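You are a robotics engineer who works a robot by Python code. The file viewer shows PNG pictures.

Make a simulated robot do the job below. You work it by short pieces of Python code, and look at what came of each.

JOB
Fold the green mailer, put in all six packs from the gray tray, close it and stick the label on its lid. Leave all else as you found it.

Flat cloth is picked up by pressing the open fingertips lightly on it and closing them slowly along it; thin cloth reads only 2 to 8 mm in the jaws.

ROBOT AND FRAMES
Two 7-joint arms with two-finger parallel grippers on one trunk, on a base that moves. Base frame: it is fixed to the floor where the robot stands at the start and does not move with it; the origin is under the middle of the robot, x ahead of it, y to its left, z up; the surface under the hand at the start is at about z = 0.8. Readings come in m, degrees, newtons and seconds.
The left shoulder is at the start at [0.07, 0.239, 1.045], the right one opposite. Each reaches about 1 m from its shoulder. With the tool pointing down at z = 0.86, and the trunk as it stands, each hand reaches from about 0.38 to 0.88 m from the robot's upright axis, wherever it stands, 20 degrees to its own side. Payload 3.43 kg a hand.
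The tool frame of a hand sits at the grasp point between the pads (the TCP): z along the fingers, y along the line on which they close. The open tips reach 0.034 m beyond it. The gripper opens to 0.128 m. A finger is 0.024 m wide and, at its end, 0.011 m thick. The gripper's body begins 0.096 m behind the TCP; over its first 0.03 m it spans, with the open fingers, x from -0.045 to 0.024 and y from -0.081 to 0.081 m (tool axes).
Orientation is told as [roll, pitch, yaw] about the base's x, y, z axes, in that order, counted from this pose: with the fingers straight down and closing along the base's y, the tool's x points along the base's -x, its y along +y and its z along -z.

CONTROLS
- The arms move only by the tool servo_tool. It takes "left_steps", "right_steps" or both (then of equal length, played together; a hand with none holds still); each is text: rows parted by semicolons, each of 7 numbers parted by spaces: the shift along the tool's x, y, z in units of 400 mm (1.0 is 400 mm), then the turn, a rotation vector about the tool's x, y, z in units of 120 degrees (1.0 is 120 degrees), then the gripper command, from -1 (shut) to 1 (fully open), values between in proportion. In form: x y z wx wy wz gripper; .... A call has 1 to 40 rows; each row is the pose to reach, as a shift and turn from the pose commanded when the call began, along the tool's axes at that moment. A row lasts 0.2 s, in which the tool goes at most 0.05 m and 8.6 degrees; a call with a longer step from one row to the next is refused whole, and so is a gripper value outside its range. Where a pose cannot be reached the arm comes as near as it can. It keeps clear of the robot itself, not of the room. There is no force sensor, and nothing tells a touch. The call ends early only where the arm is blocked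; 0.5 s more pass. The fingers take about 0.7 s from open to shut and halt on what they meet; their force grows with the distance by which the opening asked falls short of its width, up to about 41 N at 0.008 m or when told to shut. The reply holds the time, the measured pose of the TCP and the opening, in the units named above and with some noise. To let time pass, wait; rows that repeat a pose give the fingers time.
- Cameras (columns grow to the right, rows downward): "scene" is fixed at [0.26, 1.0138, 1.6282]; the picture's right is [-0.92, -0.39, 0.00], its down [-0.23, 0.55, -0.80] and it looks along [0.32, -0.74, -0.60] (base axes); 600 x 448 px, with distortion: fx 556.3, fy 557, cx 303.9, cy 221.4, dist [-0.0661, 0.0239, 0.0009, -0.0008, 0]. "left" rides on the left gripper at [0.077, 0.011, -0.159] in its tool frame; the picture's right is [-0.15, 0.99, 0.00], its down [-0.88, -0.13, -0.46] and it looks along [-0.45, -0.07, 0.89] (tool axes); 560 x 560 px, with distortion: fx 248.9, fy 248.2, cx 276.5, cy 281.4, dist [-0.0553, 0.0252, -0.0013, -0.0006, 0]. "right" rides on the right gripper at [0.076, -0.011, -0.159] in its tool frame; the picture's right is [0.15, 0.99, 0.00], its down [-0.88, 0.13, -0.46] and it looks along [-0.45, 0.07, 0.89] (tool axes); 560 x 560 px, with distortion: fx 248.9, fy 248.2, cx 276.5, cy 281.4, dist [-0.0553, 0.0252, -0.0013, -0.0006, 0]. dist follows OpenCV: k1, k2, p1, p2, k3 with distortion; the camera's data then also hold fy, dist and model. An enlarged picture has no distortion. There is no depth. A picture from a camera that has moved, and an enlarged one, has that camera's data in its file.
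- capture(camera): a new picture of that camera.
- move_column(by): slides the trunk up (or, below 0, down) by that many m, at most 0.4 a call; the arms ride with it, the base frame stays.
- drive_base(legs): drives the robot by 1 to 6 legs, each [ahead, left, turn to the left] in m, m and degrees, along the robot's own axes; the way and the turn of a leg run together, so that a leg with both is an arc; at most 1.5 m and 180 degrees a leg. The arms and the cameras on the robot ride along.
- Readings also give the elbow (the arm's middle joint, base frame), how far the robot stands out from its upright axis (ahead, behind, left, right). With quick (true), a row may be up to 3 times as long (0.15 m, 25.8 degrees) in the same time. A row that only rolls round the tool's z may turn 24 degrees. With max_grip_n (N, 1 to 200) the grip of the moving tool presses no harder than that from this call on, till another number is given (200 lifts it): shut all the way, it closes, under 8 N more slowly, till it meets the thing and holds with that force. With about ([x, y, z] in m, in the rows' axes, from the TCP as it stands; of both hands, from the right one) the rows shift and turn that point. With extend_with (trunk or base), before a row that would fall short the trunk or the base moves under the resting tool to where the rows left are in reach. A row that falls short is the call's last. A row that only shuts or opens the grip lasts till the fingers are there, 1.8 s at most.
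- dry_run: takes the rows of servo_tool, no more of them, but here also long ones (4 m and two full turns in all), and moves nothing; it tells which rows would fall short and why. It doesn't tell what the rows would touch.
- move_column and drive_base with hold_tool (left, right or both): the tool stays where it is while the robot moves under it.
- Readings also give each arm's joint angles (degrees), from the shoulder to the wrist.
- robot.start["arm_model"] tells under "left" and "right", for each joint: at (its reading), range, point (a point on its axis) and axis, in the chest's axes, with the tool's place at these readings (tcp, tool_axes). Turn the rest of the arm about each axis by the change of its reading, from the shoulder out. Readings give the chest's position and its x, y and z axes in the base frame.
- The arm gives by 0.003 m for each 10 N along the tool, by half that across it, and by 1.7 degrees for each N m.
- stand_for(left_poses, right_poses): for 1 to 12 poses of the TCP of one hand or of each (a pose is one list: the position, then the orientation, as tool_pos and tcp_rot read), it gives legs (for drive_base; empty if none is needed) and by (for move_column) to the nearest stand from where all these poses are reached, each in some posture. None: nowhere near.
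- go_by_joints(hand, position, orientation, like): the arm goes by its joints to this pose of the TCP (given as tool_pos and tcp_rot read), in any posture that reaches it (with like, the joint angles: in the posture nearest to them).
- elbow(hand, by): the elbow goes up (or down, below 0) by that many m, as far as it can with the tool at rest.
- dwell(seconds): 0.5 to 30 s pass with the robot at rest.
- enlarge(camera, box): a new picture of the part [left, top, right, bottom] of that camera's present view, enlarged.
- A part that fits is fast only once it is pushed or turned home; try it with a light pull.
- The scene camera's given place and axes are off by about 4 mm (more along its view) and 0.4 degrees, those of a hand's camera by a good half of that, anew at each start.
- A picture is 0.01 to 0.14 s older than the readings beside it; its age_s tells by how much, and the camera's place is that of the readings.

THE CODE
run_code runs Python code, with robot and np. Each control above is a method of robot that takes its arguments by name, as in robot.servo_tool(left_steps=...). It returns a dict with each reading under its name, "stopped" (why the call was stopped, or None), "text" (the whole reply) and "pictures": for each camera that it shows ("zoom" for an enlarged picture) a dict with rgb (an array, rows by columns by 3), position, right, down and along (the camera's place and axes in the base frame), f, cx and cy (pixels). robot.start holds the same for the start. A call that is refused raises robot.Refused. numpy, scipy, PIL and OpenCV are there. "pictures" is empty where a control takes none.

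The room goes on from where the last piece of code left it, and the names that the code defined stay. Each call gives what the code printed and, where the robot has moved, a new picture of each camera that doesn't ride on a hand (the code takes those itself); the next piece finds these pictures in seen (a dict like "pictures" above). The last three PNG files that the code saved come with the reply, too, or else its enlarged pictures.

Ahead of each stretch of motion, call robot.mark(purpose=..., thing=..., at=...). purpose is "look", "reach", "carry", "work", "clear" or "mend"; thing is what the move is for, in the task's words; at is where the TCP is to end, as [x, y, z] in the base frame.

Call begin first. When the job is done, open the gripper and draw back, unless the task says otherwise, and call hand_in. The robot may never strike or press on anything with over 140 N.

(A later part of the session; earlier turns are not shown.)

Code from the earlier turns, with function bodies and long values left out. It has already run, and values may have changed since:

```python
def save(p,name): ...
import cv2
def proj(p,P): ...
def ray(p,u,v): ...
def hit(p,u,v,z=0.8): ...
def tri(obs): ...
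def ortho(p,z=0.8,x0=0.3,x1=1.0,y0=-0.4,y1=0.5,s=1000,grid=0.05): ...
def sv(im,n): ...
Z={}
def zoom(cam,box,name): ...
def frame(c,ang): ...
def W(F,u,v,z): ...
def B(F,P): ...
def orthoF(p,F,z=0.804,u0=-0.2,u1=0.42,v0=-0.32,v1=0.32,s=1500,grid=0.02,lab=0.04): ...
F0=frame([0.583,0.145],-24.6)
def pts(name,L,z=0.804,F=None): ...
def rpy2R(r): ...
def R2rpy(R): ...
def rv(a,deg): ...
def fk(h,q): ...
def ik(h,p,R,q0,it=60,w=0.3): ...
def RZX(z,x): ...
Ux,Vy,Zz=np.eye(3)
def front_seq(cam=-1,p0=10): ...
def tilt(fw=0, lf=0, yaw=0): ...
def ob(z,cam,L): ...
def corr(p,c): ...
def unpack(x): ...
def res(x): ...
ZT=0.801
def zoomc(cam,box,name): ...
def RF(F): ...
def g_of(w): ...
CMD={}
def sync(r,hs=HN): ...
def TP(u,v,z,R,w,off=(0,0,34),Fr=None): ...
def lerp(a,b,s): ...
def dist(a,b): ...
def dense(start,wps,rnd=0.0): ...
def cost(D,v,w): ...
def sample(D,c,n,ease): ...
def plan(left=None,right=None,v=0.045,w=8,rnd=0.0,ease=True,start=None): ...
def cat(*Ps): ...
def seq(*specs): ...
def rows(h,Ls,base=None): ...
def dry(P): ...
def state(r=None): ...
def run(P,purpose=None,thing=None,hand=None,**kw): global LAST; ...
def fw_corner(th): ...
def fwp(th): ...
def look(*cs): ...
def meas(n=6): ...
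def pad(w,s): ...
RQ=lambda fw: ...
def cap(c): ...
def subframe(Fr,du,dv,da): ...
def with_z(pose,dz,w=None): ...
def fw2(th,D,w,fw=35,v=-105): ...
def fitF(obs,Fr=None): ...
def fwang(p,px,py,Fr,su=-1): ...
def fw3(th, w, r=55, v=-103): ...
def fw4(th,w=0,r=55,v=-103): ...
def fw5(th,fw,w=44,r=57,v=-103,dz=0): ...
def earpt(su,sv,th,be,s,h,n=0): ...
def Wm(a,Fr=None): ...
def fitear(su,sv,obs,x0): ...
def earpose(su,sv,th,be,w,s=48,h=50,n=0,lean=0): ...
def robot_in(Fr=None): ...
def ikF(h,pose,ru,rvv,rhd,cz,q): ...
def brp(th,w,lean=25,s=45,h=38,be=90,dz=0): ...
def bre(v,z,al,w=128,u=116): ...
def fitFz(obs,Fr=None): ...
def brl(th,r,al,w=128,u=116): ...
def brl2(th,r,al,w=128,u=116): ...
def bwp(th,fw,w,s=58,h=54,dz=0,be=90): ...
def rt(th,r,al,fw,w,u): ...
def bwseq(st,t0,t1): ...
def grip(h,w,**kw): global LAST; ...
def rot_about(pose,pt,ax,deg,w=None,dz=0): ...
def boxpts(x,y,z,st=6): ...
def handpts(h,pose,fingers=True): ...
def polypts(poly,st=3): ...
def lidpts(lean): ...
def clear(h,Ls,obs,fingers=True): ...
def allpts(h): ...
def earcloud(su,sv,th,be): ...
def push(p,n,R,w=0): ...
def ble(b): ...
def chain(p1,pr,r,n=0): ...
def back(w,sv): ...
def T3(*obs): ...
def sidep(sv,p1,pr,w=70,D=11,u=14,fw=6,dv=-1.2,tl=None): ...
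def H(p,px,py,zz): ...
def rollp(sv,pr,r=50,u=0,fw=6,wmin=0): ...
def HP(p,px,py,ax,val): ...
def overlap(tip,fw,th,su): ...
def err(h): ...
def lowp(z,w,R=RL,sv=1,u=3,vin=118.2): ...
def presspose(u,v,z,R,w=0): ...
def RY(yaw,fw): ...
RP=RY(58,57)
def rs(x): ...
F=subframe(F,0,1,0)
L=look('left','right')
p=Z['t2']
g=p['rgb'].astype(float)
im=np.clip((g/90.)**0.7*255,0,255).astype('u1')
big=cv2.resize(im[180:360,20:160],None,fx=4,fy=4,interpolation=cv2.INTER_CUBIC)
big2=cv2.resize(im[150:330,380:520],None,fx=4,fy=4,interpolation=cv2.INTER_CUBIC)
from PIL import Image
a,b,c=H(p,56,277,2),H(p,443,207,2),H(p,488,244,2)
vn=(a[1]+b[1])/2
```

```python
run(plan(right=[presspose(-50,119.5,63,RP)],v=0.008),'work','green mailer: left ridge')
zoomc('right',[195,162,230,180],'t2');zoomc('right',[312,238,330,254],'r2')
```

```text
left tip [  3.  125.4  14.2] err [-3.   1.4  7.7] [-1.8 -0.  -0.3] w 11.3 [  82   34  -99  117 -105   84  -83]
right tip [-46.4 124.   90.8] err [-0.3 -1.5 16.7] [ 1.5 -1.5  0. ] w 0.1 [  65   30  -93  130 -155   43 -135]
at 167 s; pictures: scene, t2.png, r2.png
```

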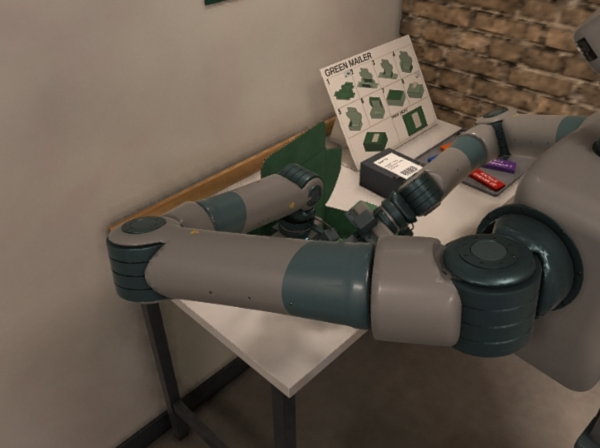

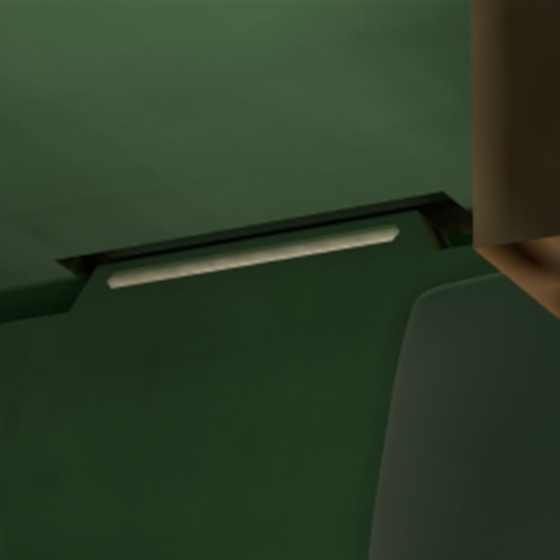

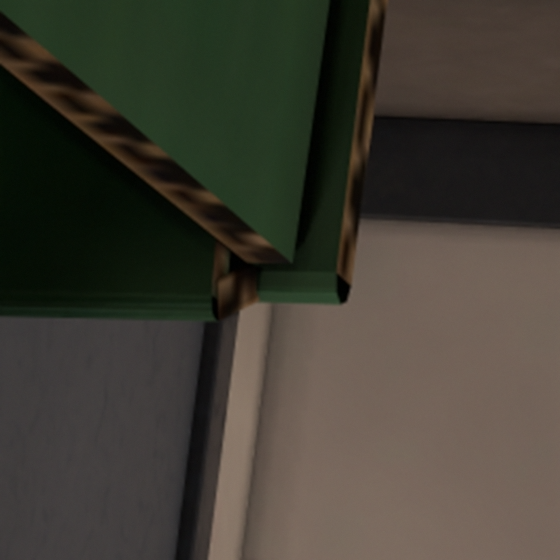

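```python
zoomc('right',[155,215,195,255],'n');zoomc('right',[150,160,250,260],'n2');zoomc('scene',[220,100,420,260],'s')
```

```text
at 167 s; pictures: n.png, n2.png, s.png
```

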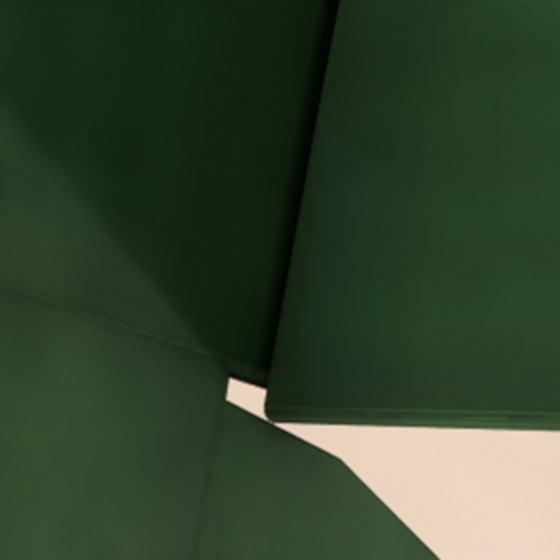

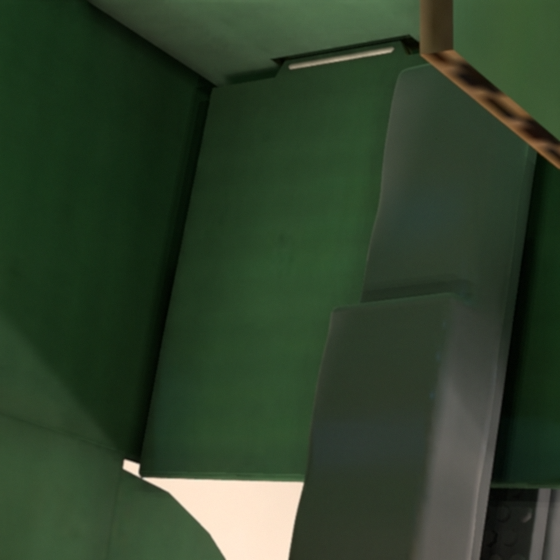

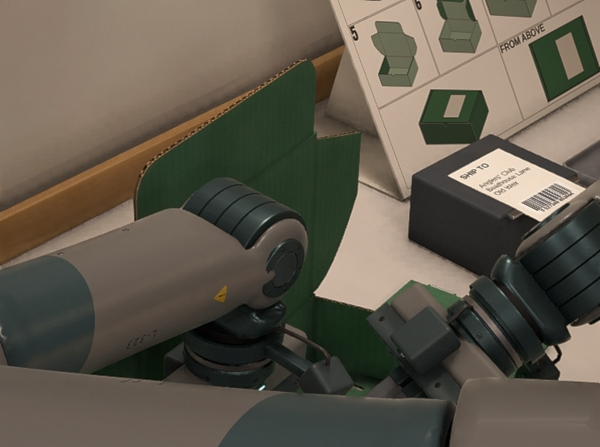

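```python
p=Z['n']
print('notch',HP(p,229,377,1,114.6),'wall top corner',HP(p,268,415,1,117.5),'wall top',HP(p,400,425,1,118.5))
p=Z['n2']
print('wall bottom corner',HP(p,212,87,1,117.5),'BW foot',H(p,100,8,2),H(p,205,80,2),'slot',H(p,273,59,2),H(p,409,36,2))
print('finger tip',HP(p,402,72,1,117.5),HP(p,430,65,1,117.5),'step',HP(p,332,310,1,117.5))
```

```text
notch [ 71.5 114.6  79.8] wall top corner [ 70.2 117.5  81.9] wall top [ 57.1 118.5  82.3]
wall bottom corner [ 67.9 117.5   6.1] BW foot [73.6 96. ] [ 74.6 120.9] slot [ 53.7 118.4] [ 21.4 118.9]
finger tip [ 20.3 117.5   9.5] [ 14.2 117.5   9.1] step [ 28.1 117.5  52. ]
at 167 s; pictures: none, as the robot has not moved
```

```python
c=CMD['left']
pl=(c[0]+RF(F)@np.array([-0.002,0.001,0.007]),c[1],0.0)
run(plan(left=[pl],right=[presspose(-50,119.5,71,RP)],v=0.02),'work','green mailer: left inner wall',hand='left',max_grip_n=18)
grip('left',18)
zoomc('right',[195,160,230,182],'t3');zoomc('right',[155,215,195,255],'n');zoomc('left',[225,135,315,245],'a')
```

```text
left tip [  3.1 125.4  14.2] err [-1.   0.4  0.7] [-1.8 -0.2 -0.2] w 11.2 [  82   34  -99  117 -105   85  -82]
right tip [-46.1 124.   90.8] err [ 0.1 -1.4  8.9] [ 1.3 -0.9 -0.1] w 0.1 [  65   29  -93  130 -154   44 -135]
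left tip [  3.7 127.4  14.8] err [-0.3  1.4  1.2] [-0.  -0.  -0.2] w 18.7 [  82   33 -100  117 -104   86  -82]
right tip [-47.1 124.6  89.9] err [-0.9 -0.7  8.2] [ 1.  -0.7 -0.2] w 0.1 [  65   29  -93  130 -154   44 -135]
at 169 s; pictures: scene, t3.png, n.png, a.png
```

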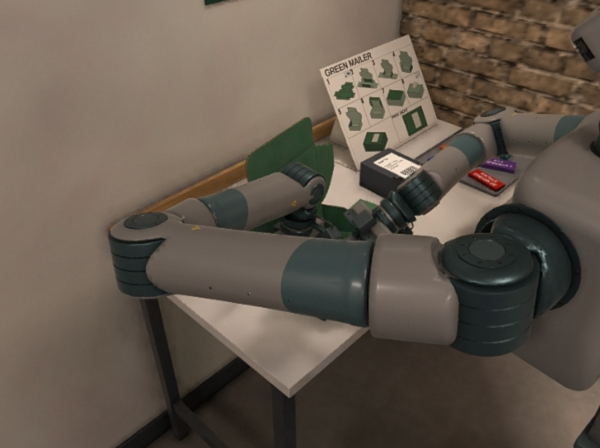

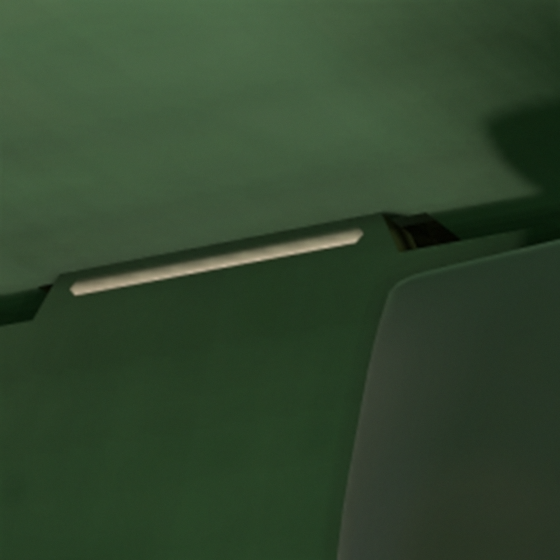

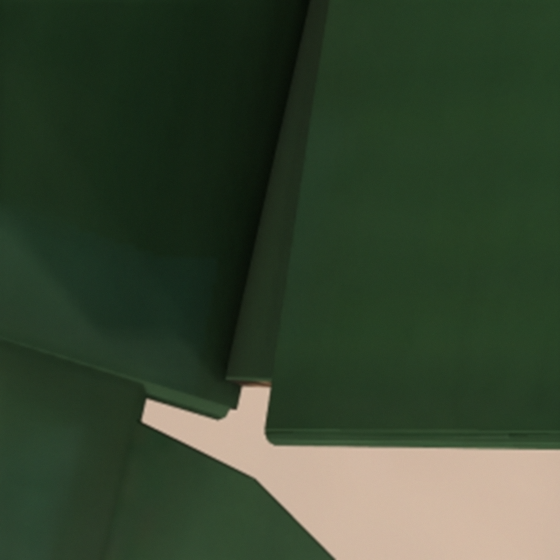

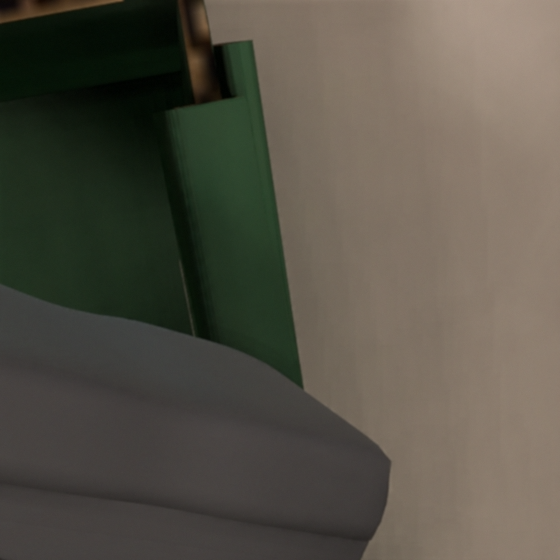

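```python
p=Z['t3']
g=p['rgb'].astype(float)
im=np.clip((g/90.)**0.7*255,0,255).astype('u1')
big=cv2.resize(im[200:360,0:140],None,fx=4,fy=4,interpolation=cv2.INTER_CUBIC);big2=cv2.resize(im[150:310,340:480],None,fx=4,fy=4,interpolation=cv2.INTER_CUBIC)
Image.fromarray(np.hstack([big,big2])).save('m.png')
zoomc('left',[235,170,285,220],'a2')
L=look('left')
```

```text
at 169 s; pictures: m.png, a2.png, left.png
```

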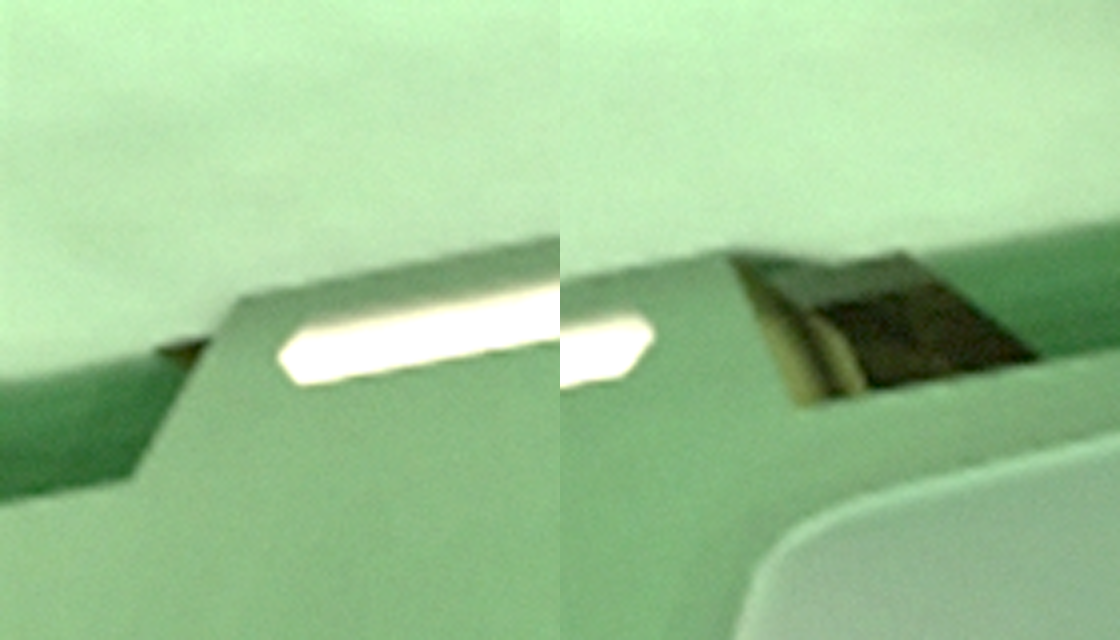

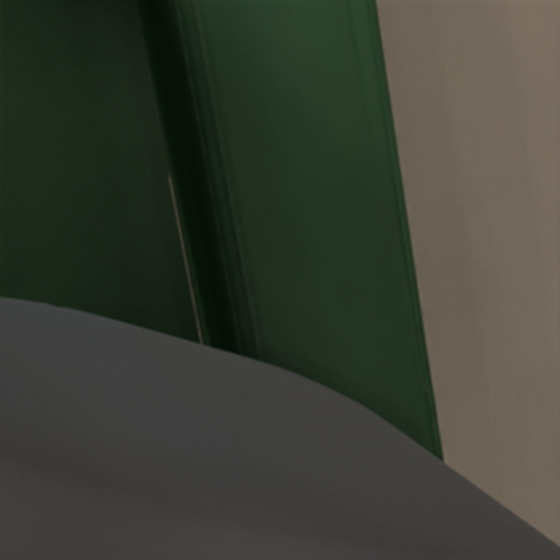

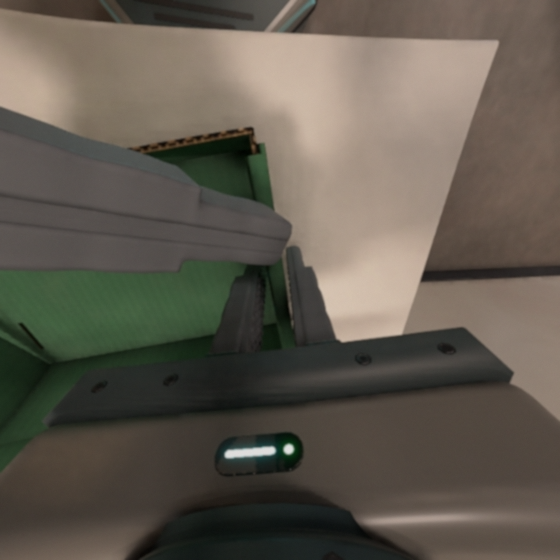

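```python
def sh(pose,du=0,dv=0,dz=0,w=None): return (pose[0]+RF(F)@np.array([du,dv,dz])/1e3,pose[1],pose[2] if w is None else w/1e3)
run(plan(left=[sh(CMD['left'],0,2.2,-1.5)],v=0.003),'work','green mailer: left inner wall')
zoomc('right',[195,160,230,182],'t4');zoomc('right',[155,215,195,255],'n');zoomc('right',[300,225,345,265],'r2')
```

```text
left tip [  3.4 126.9  13.8] err [-0.6 -1.1  1.7] [-0.4 -0.  -0.2] w 19.2 [  82   34 -100  117 -105   86  -82]
right tip [-47.1 124.4  89.9] err [-0.9 -0.9  8.2] [ 1.  -0.7 -0.2] w 0.1 [  65   29  -93  130 -154   44 -135]
at 170 s; pictures: scene, t4.png, n.png, r2.png
```

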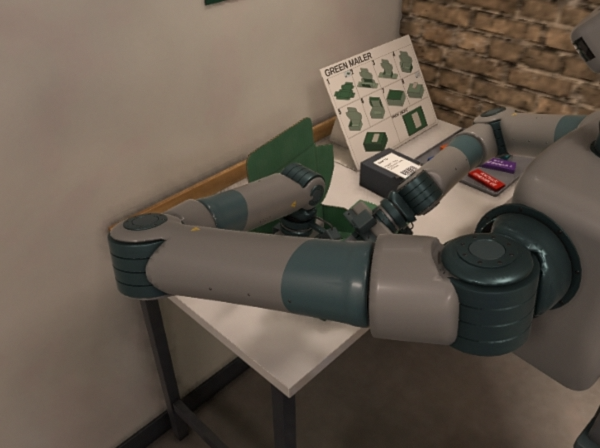

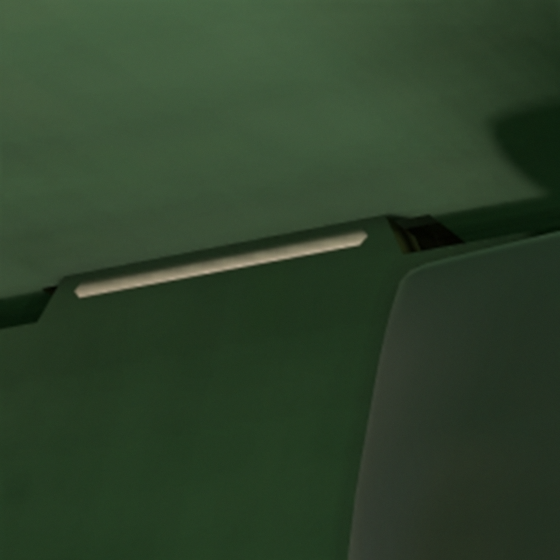

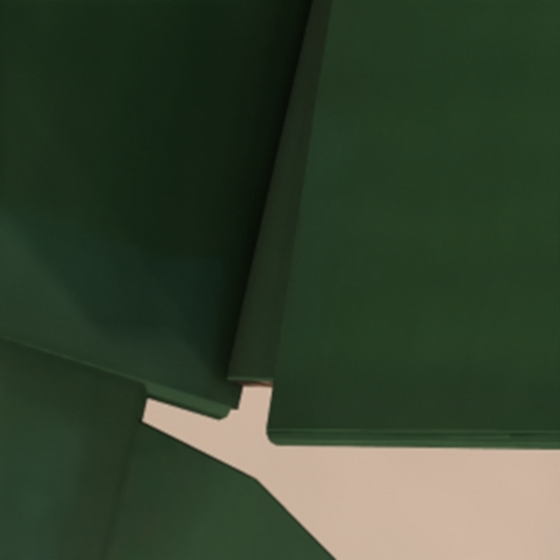

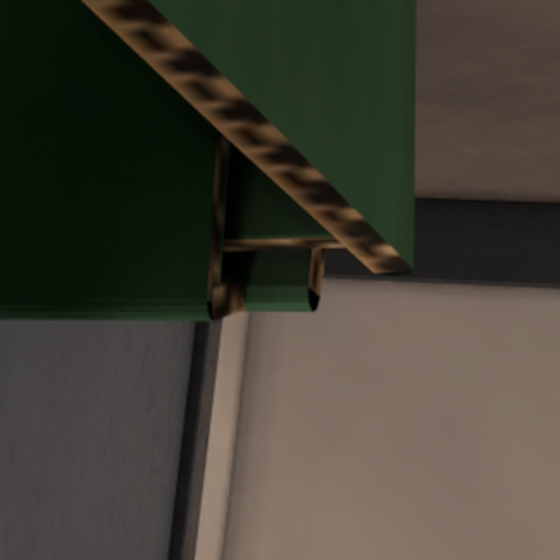

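```python
run(plan(left=[sh(CMD['left'],0,2.2,0)],right=[presspose(-50,119.5,74,RP)],v=0.003),'work','green mailer: left inner wall',hand='left')
zoomc('right',[195,160,230,182],'t5');zoomc('right',[155,215,195,255],'n');zoomc('right',[300,225,345,265],'r2')
```

```text
left tip [  3.5 129.3  13.9] err [-0.5 -0.9  1.8] [-0.3 -0.  -0.1] w 19.2 [  82   34 -100  117 -105   86  -82]
right tip [-46.2 125.1  91.1] err [ 0.2 -0.3  6.5] [ 0.8 -0.5  0.1] w 0.1 [  66   29  -93  130 -153   44 -135]
at 171 s; pictures: scene, t5.png, n.png, r2.png
```

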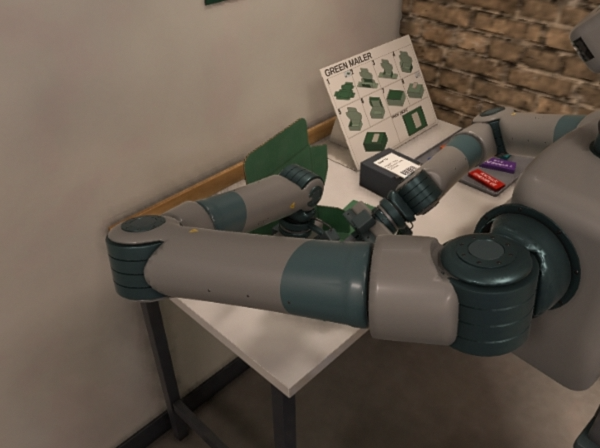

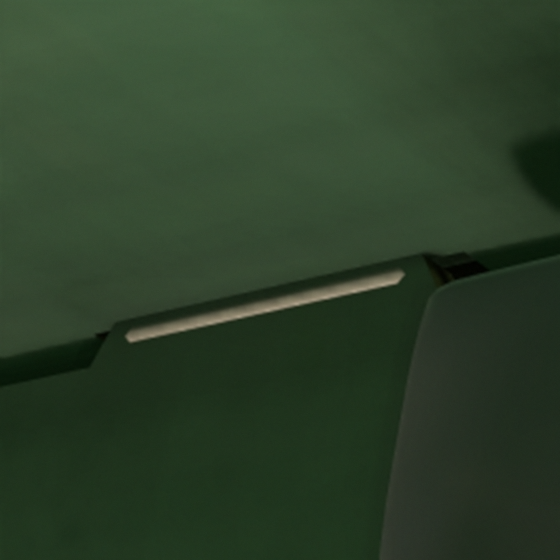

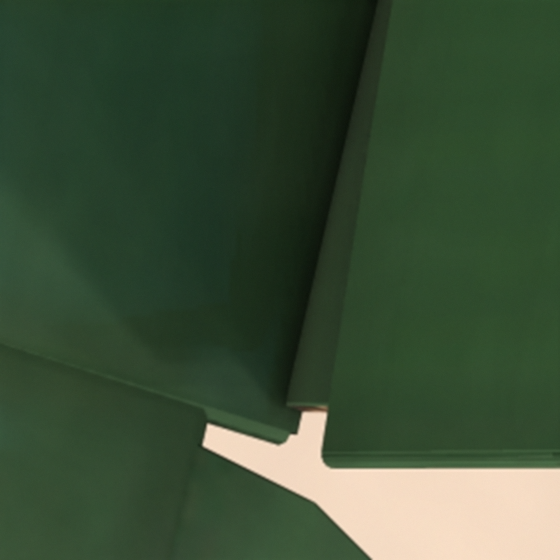

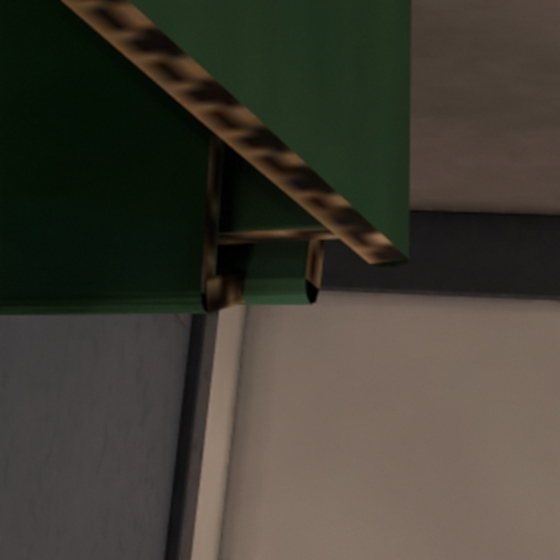

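```python
run(plan(left=[sh(CMD['left'],0,-4.2,0)],v=0.01),'work','green mailer: left inner wall')
grip('left',0,max_grip_n=18)
zoomc('right',[195,160,230,182],'t6');zoomc('right',[155,215,195,255],'n');zoomc('right',[300,225,345,265],'r2')
```

```text
left tip [  3.4 127.9  13.1] err [-0.6  1.7  1. ] [-0.  -0.  -0.1] w 18.5 [  82   34 -100  117 -105   86  -82]
right tip [-46.2 124.9  91.1] err [ 0.2 -0.4  6.5] [ 0.8 -0.6 -0. ] w 0.1 [  66   29  -93  130 -153   44 -135]
left tip [  3.8 127.7  12.1] err [-0.1  2.3  0.1] [-1.5  0.1  0.1] w 11.9 [  82   34  -99  117 -105   85  -82]
right tip [-46.6 124.9  91.1] err [-0.3 -0.4  6.5] [ 0.8 -0.6 -0.1] w 0.1 [  66   29  -93  130 -153   44 -135]
at 173 s; pictures: scene, t6.png, n.png, r2.png
```

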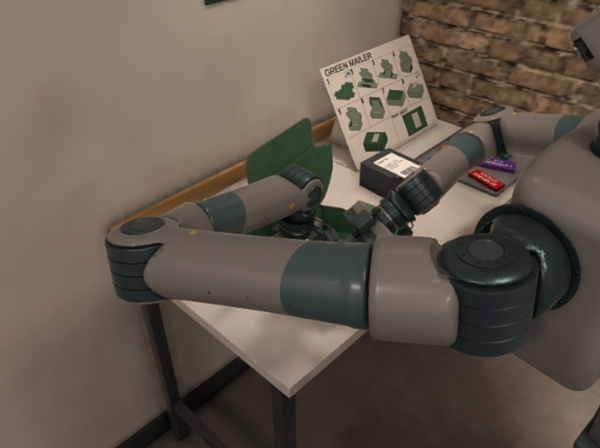

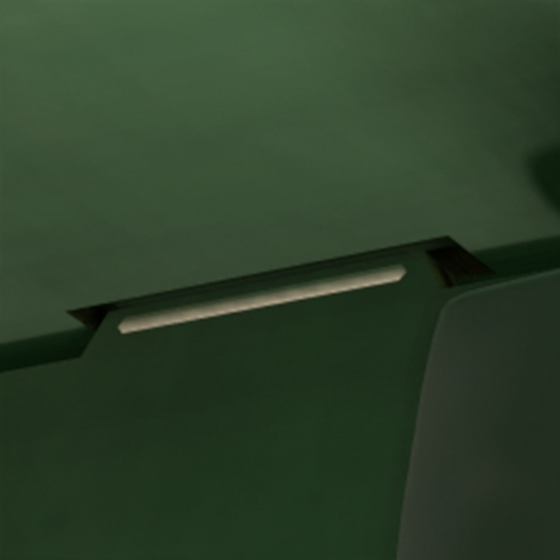

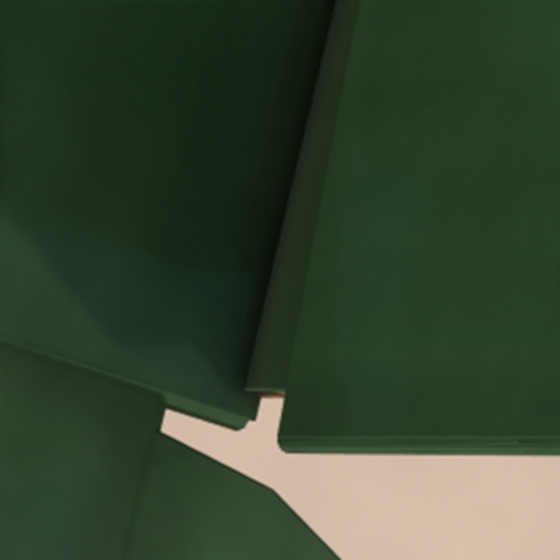

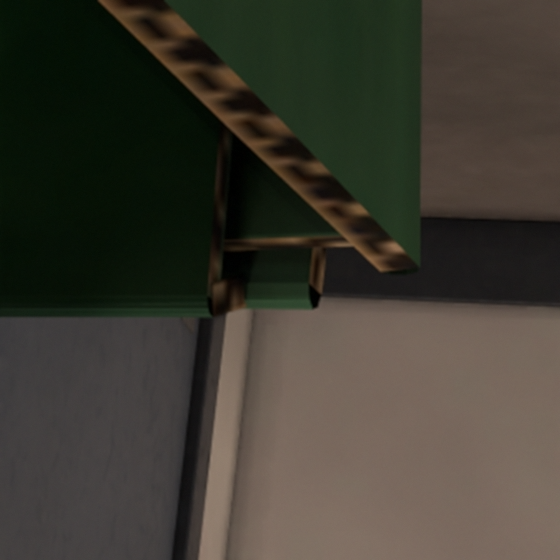

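```python
run(plan(left=[sh(CMD['left'],0,1.5,-5)],right=[presspose(-50,119.5,64,RP)],v=0.008),'work','green mailer: left ridge',max_grip_n=18)
zoomc('right',[195,160,230,182],'t7');zoomc('right',[155,215,195,255],'n');zoomc('right',[300,225,345,265],'r2')
```

```text
left tip [  3.8 127.5  11.7] err [-0.2  0.8  4.7] [-1.7 -0.   0. ] w 11.8 [  82   34  -99  117 -105   85  -82]
right tip [-46.4 124.5  90.5] err [-0.4 -1.  15.3] [ 1.6 -1.5 -0.1] w 0.1 [  65   29  -93  129 -155   43 -135]
at 174 s; pictures: scene, t7.png, n.png, r2.png
```

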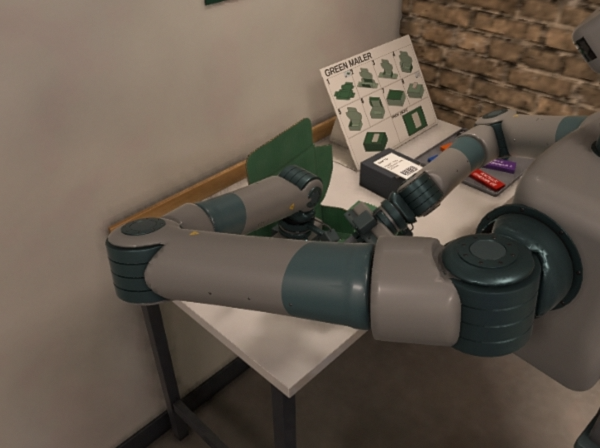

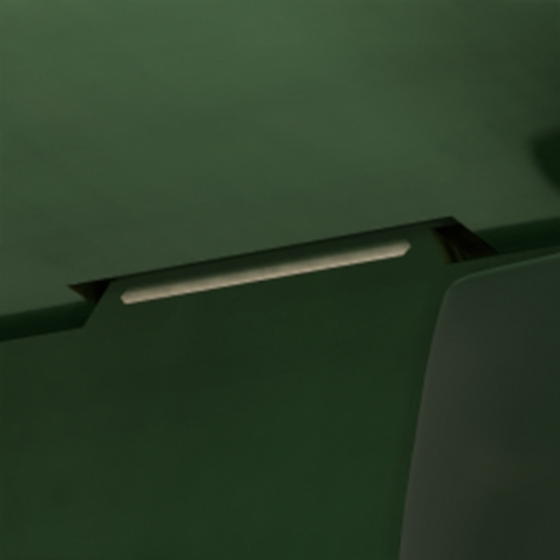

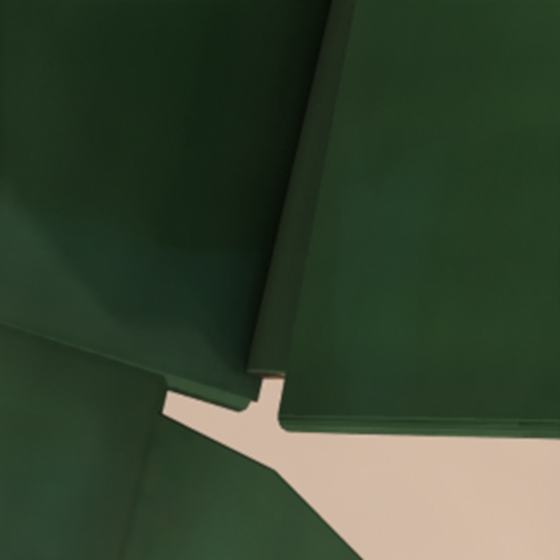

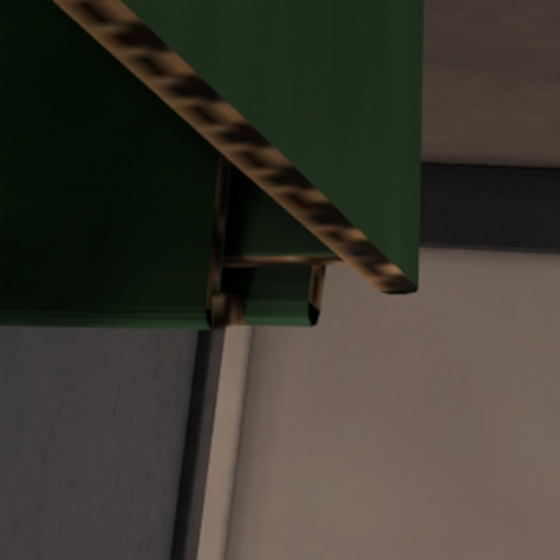

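```python
robot.mark(purpose='work',thing='green mailer: left inner wall',at=[round(float(x),4) for x in CMD['left'][0]])
grip('left',19,max_grip_n=200)
zoomc('right',[195,160,230,182],'t8');zoomc('right',[155,215,195,255],'n');zoomc('right',[300,225,345,265],'r2')
```

```text
left tip [  3.6 128.5   7.8] err [-0.4  0.8  0.7] [-0.  -0.   0.1] w 18.8 [  82   34 -100  116 -105   86  -82]
right tip [-46.1 125.1  88.9] err [ 0.1 -0.6 13.7] [ 1.8 -1.3  0.2] w 0.1 [  64   29  -93  129 -155   43 -135]
at 175 s; pictures: scene, t8.png, n.png, r2.png
```

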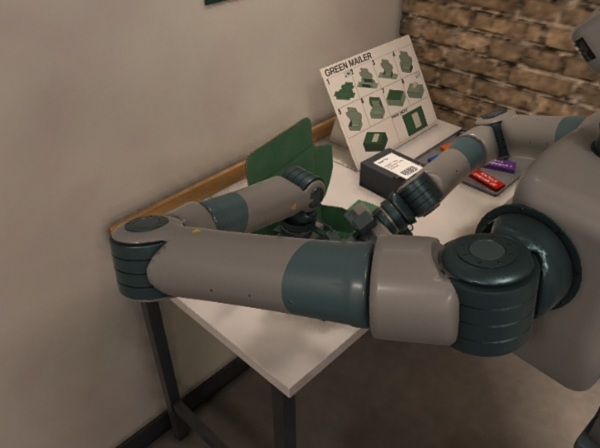

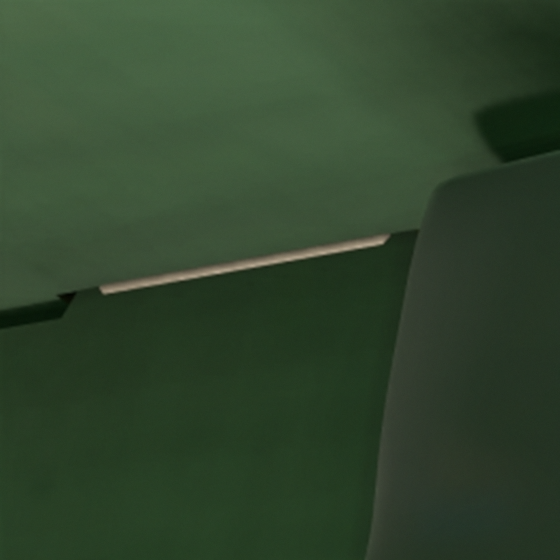

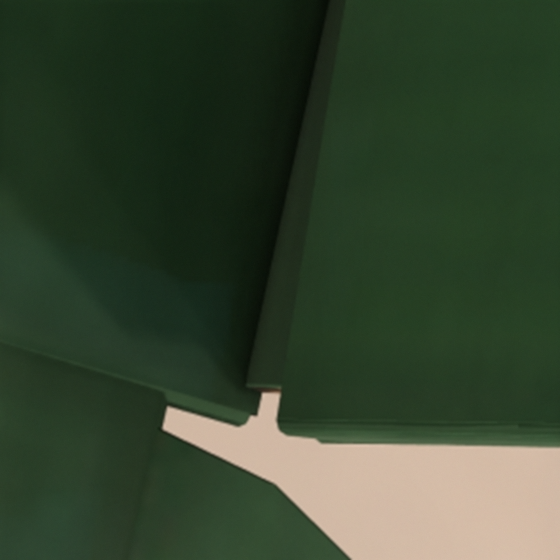

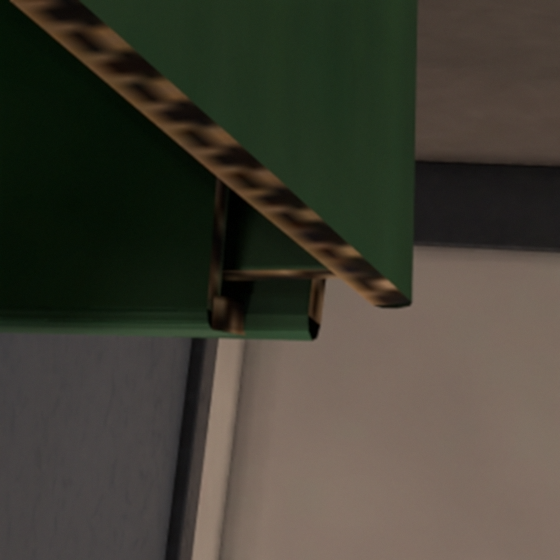

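```python
run(plan(right=[presspose(-50,118,60,RP)],v=0.006),'work','green mailer: left ridge')
zoomc('right',[195,160,230,182],'t9');zoomc('right',[155,215,195,255],'n');zoomc('right',[300,225,345,265],'r2')
```

```text
left tip [  3.7 128.9   8.2] err [-0.3  1.1  1.1] [ 0.2 -0.   0. ] w 18.8 [  82   34 -100  116 -105   86  -82]
right tip [-46.2 123.8  88.5] err [-0.3 -0.4 17.1] [ 2.1 -1.7 -0. ] w 0.1 [  64   30  -93  129 -155   42 -135]
at 176 s; pictures: scene, t9.png, n.png, r2.png
```

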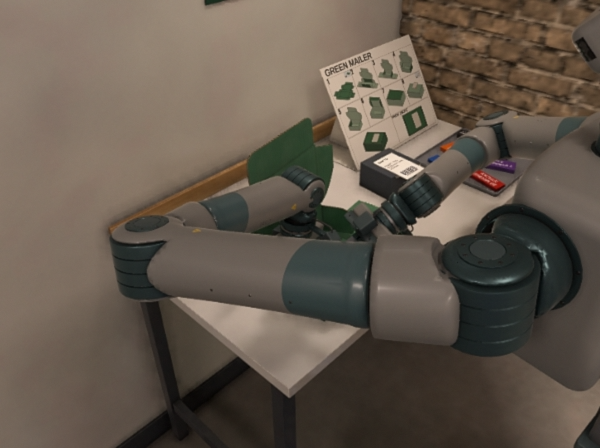

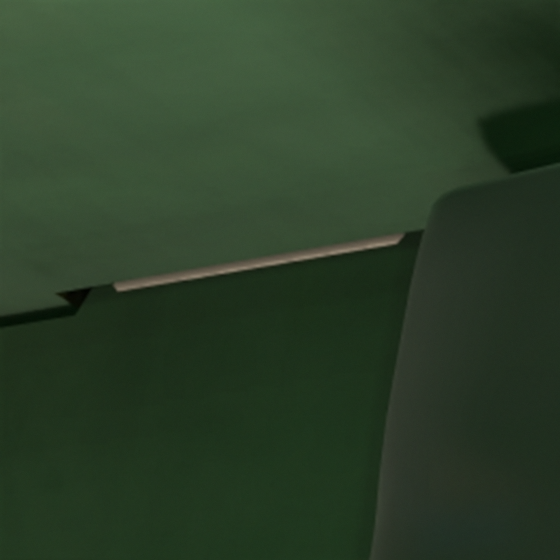

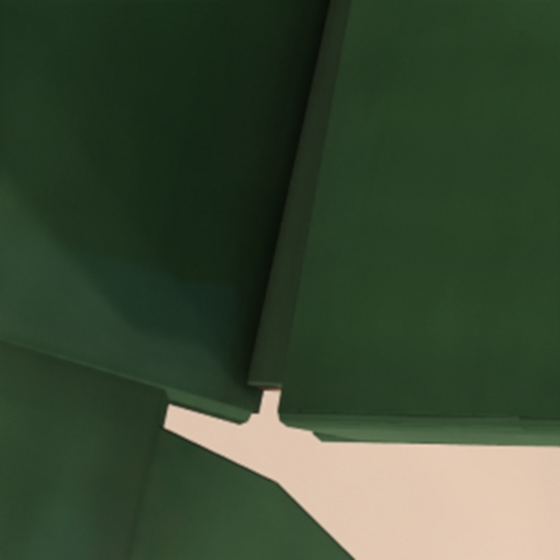

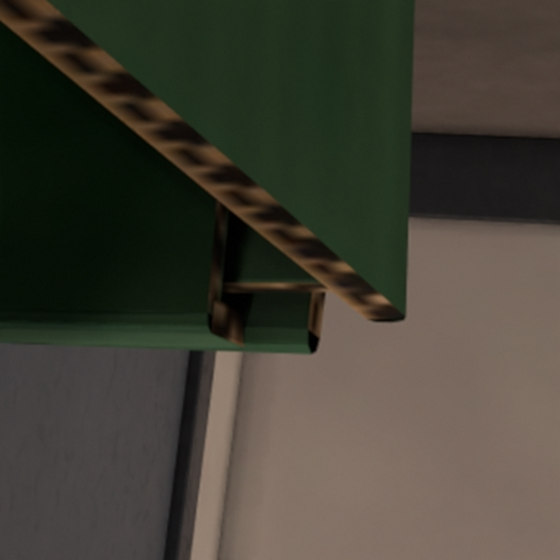

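```python
import linecache
ks=sorted([k for k in linecache.cache if k.startswith('code')],key=lambda s:int(''.join(c for c in s if c.isdigit()) or 0))
run(plan(right=[presspose(-50,119,80,RP),presspose(-50,117,90,RP)],v=0.025),'clear','green mailer: left ridge')
zoomc('right',[195,150,230,172],'t9');zoomc('right',[300,205,345,245],'r2');zoomc('scene',[300,170,430,270],'s')
L=look('left','right')
G=lambda Fr,u,v: np.round(B(F,W(Fr,u,v,0.8))[:2]*1e3)
print('disp',[G(F0,u,v) for u in (0.086,0.195) for v in (-0.32,-0.44)]);print(F['c'],robot_in())
```

```text
left tip [  4.3 130.    7.8] err [0.3 2.2 0.7] [ 0.1 -0.   0.1] w 18.8 [  82   34 -100  117 -105   86  -82]
right tip [-45.3 123.1 101.8] err [1.1 0.5 1.6] [ 0.3 -0.1 -0.2] w 0.1 [  67   29  -93  131 -151   46 -135]
disp [array([   1., -327.]), array([ -27., -444.]), array([ 107., -352.]), array([  79., -469.])]
[0.5917 0.1395 0.    ] (array([-535.,  102.]), np.float64(-13.3), 1.2005)
at 177 s; pictures: scene, s.png, left.png, right.png
```

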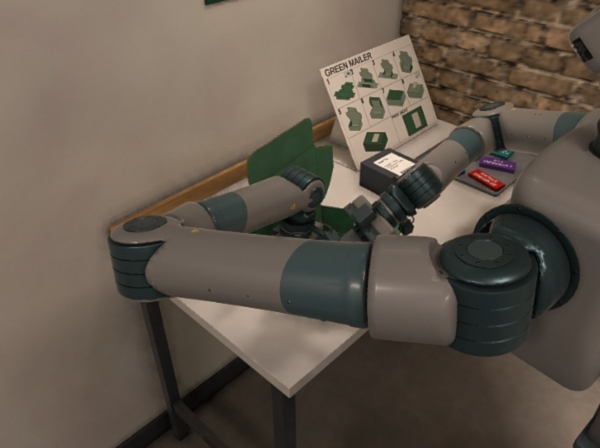

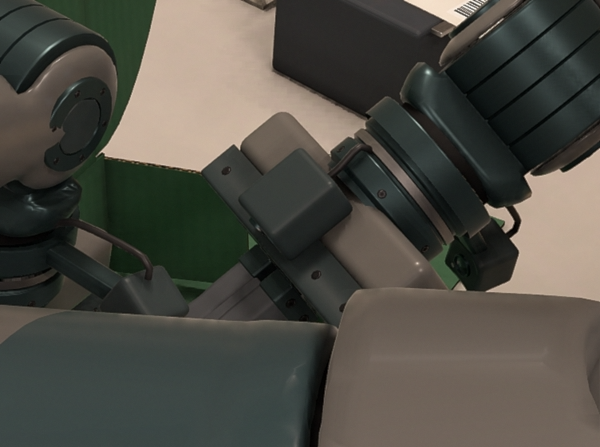

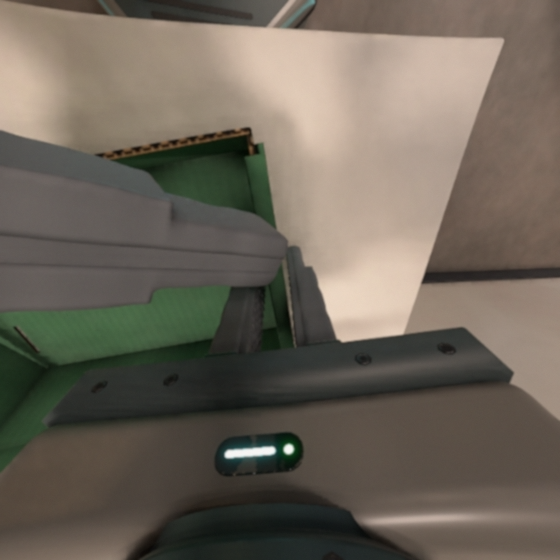

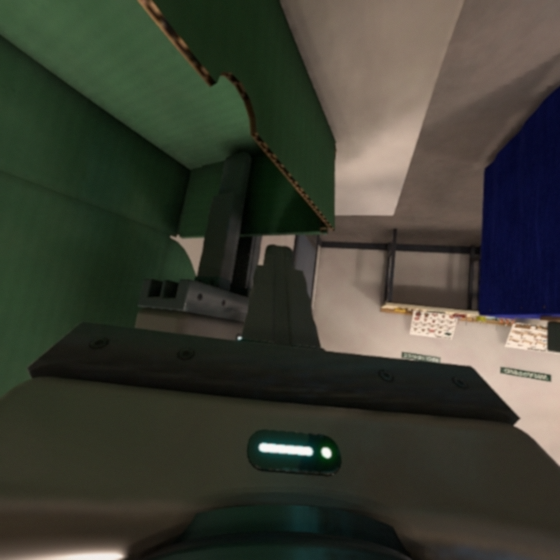

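```python
zoomc('right',[195,150,230,172],'t9');zoomc('right',[300,205,345,245],'r2');zoomc('left',[0,120,290,400],'a')
```

```text
at 177 s; pictures: t9.png, r2.png, a.png
```

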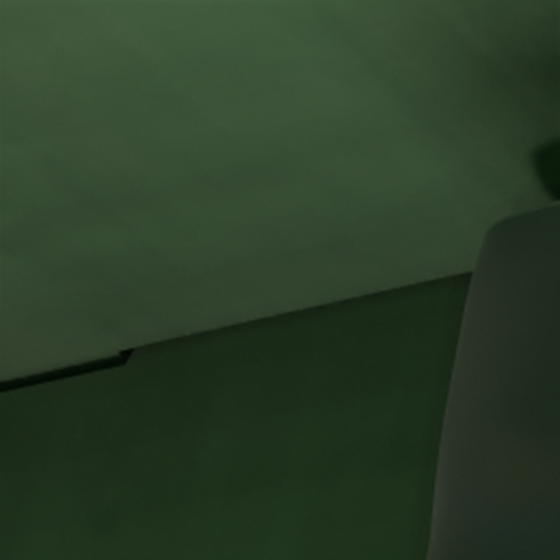

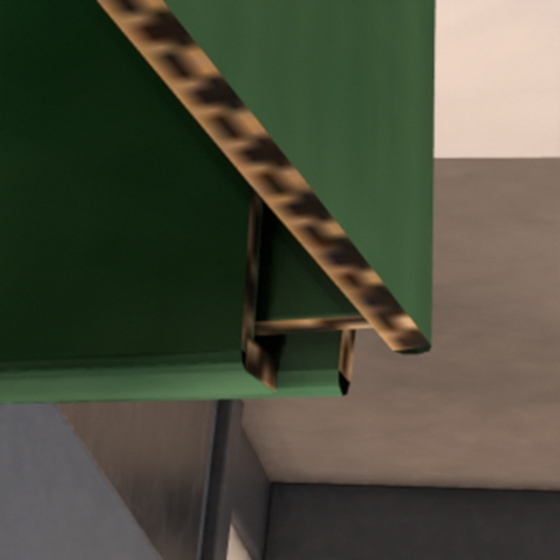

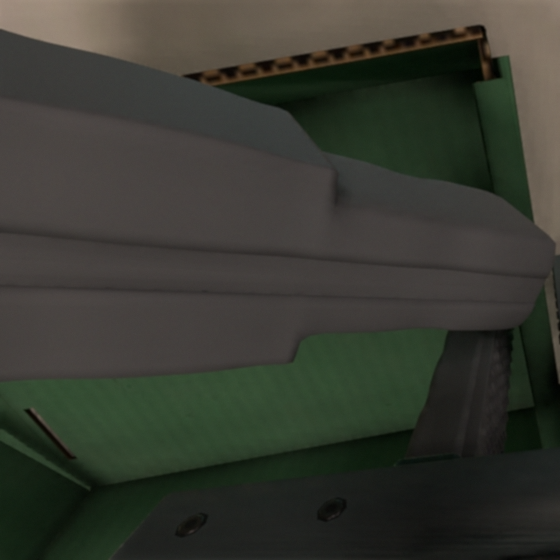

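```python
a=Z['a']
F1=fitF([(a,(-78.6,117.8,79),475,82),(a,(26.6,-119.3,2),29,410),(a,(59.6,-119.3,2),73,457),(a,(79.5,-121,2),92,487),(a,(75.6,117.8,3),533,406)])
F2=fitF([(Z['t9'],(59.6,116.9,2),119,351),(Z['r2'],(-78.6,117.8,78.5),243,360)])
print(HP(a,484,27,2,77),HP(a,200,76,2,77))
```

```text
shift [-0.1  2.7 -0. ] res [-3.5  5.3  1.2 -4.6  1.  -2.2  2.4 -5.   1.7 -7.9]
shift [-5.4  6.2 -2. ] res [-6.   7.5  5.2 -4.3]
[-89.8 125.8  77. ] [-89.6  62.3  77. ]
at 177 s; pictures: none, as the robot has not moved
```

```python
F=F1
def boxF(Fr,u0,u1,v0,v1,z0,z1,st=6):
    P=boxpts((u0,u1),(v0,v1),(z0,z1),st)
    Wp=Fr['c']+P[:,0:1]/1e3*Fr['u']+P[:,1:2]/1e3*Fr['v']+np.c_[0*P[:,0],0*P[:,0],ZT+P[:,2]/1e3]
    return ((Wp-F['c']-[0,0,ZT])@RF(F))*1e3
def dispts(): return np.vstack([boxF(F0,86,195,-440,-320,0,72),boxF(F0,52,86,-420,-340,66,74)])
Lp=TP(4,122.6,20,tilt(3),19)
PA=plan(left=[TP(4,124,14,tilt(3,2.5),19),Lp],right=[presspose(-48,60,108,RY(52,52)),presspose(-35,-40,112,RY(30,38))],rnd=.02)
clear('right',PA['right'],dict(L=allpts('left'),lid=lidpts(4)));dry(PA)
SH=55
def Lt(th,dv,dz=0):
    p=(Lp[0],Lp[1],0.);Rr=RF(F)@rv(Ux,-th)@RF(F).T;c=Wm((0,127,0))
    return (c+Rr@(p[0]-c)+RF(F)@np.array([0,dv,dz])/1e3,Rr@p[1],0.)
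RS=tilt(6,26)
Rw=[TP(-20,-150,120,tilt(18,24,8),0),TP(-4,-255,85,RS,0),TP(0,-252,22,RS,0,back(0,-1))]
st=dict(left=(Lp[0],Lp[1],0.),right=PA['right'][-1])
PB=plan(left=[Lt(1.5,4,1.5),Lt(5.5,SH,1.5),Lt(5.5,SH,0)],right=Rw[:2],rnd=.015,start=st,v=0.035)
clear('right',PB['right']+[Rw[2]],dict(D=dispts()));dry(cat(PA,PB))
```

```text
right {'L': (3.0, 'fing', 1), 'lid': (97.2, 'fing', 5)}
6 rows: every row is in reach
right {'D': (20.6, 'fing', 9)}
15 rows: every row is in reach
at 177 s; pictures: scene
```

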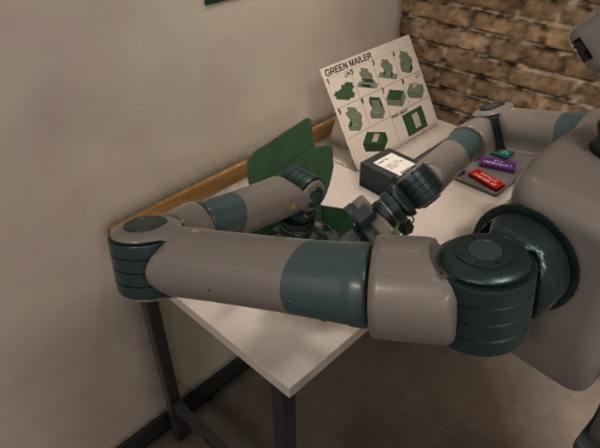

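```python
PA=plan(left=[TP(4,124,14,tilt(3,2.5),19),Lp],right=[presspose(-56,60,91,RY(54,56)),presspose(-40,-40,105,RY(30,40))],rnd=.02)
clear('right',PA['right'],dict(L=allpts('left'),lid=lidpts(4)));clear('right',[CMD['right']],dict(L=allpts('left')))
OL=np.vstack(list(handpts('left',Lp).values()));clear('right',PA['right'][1:],dict(L2=OL))
```

```text
right {'L': (15.4, 'fing', 1), 'lid': (102.2, 'fing', 5)}
right {'L': (18.1, 'fing', 0)}
right {'L2': (31.8, 'fing', 0)}
at 177 s; pictures: none, as the robot has not moved
```

```python
run(PA,'reach','green mailer: left wall, to tip the right side up',hand='left')
grip('left',0,max_grip_n=22)
L=look('right','left')
```

```text
left tip [  3.6 122.9  20.9] err [-0.6  0.3  0.8] [ 0.1 -0.2 -0.3] w 18.8 [  82   37  -98  119 -106   83  -83]
right tip [-32.4 -33.2 114.4] err [-0.5  2.   1.5] [ 0.3 -0.3  0. ] w 0.1 [  75   37  -89  139 -139   73 -118]
left tip [  3.6 123.1  21.3] err [-0.5  0.5  1.3] [-0.  -0.1 -0.3] w 9.3 [  82   37  -98  119 -105   83  -83]
right tip [-32.4 -33.3 114.4] err [-0.4  1.9  1.5] [ 0.3 -0.3  0. ] w 0.1 [  75   37  -89  139 -139   73 -118]
at 180 s; pictures: scene, right.png, left.png
```

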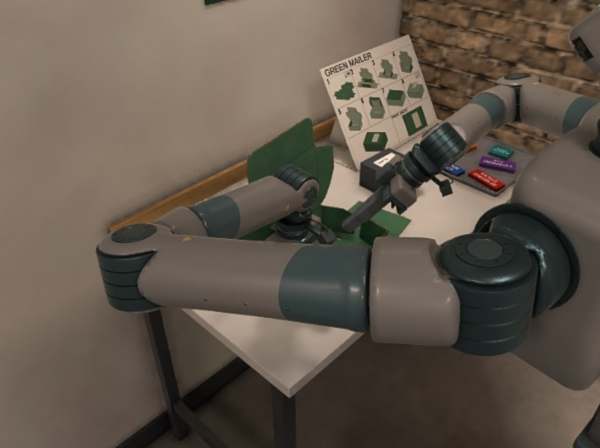

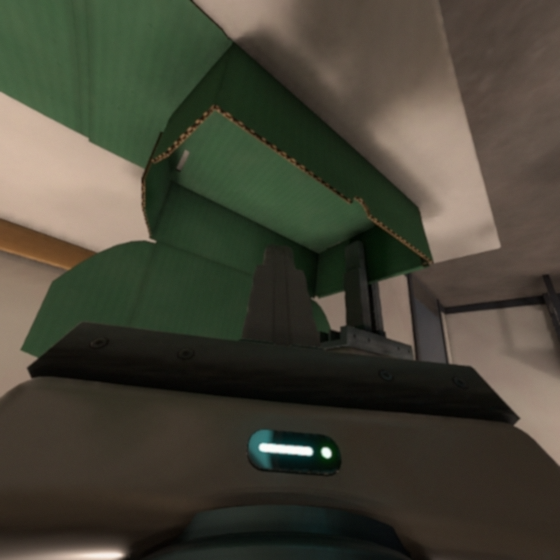

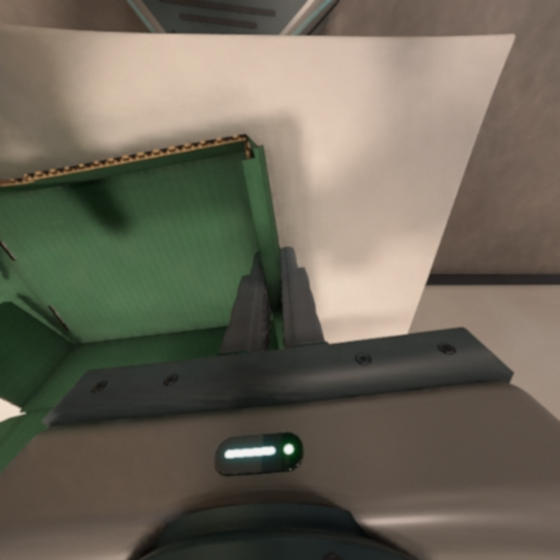

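```python
zoomc('right',[120,30,300,250],'e');zoomc('left',[0,230,140,430],'e2');zoomc('scene',[310,185,410,260],'s')
```

```text
at 180 s; pictures: e.png, e2.png, s.png
```

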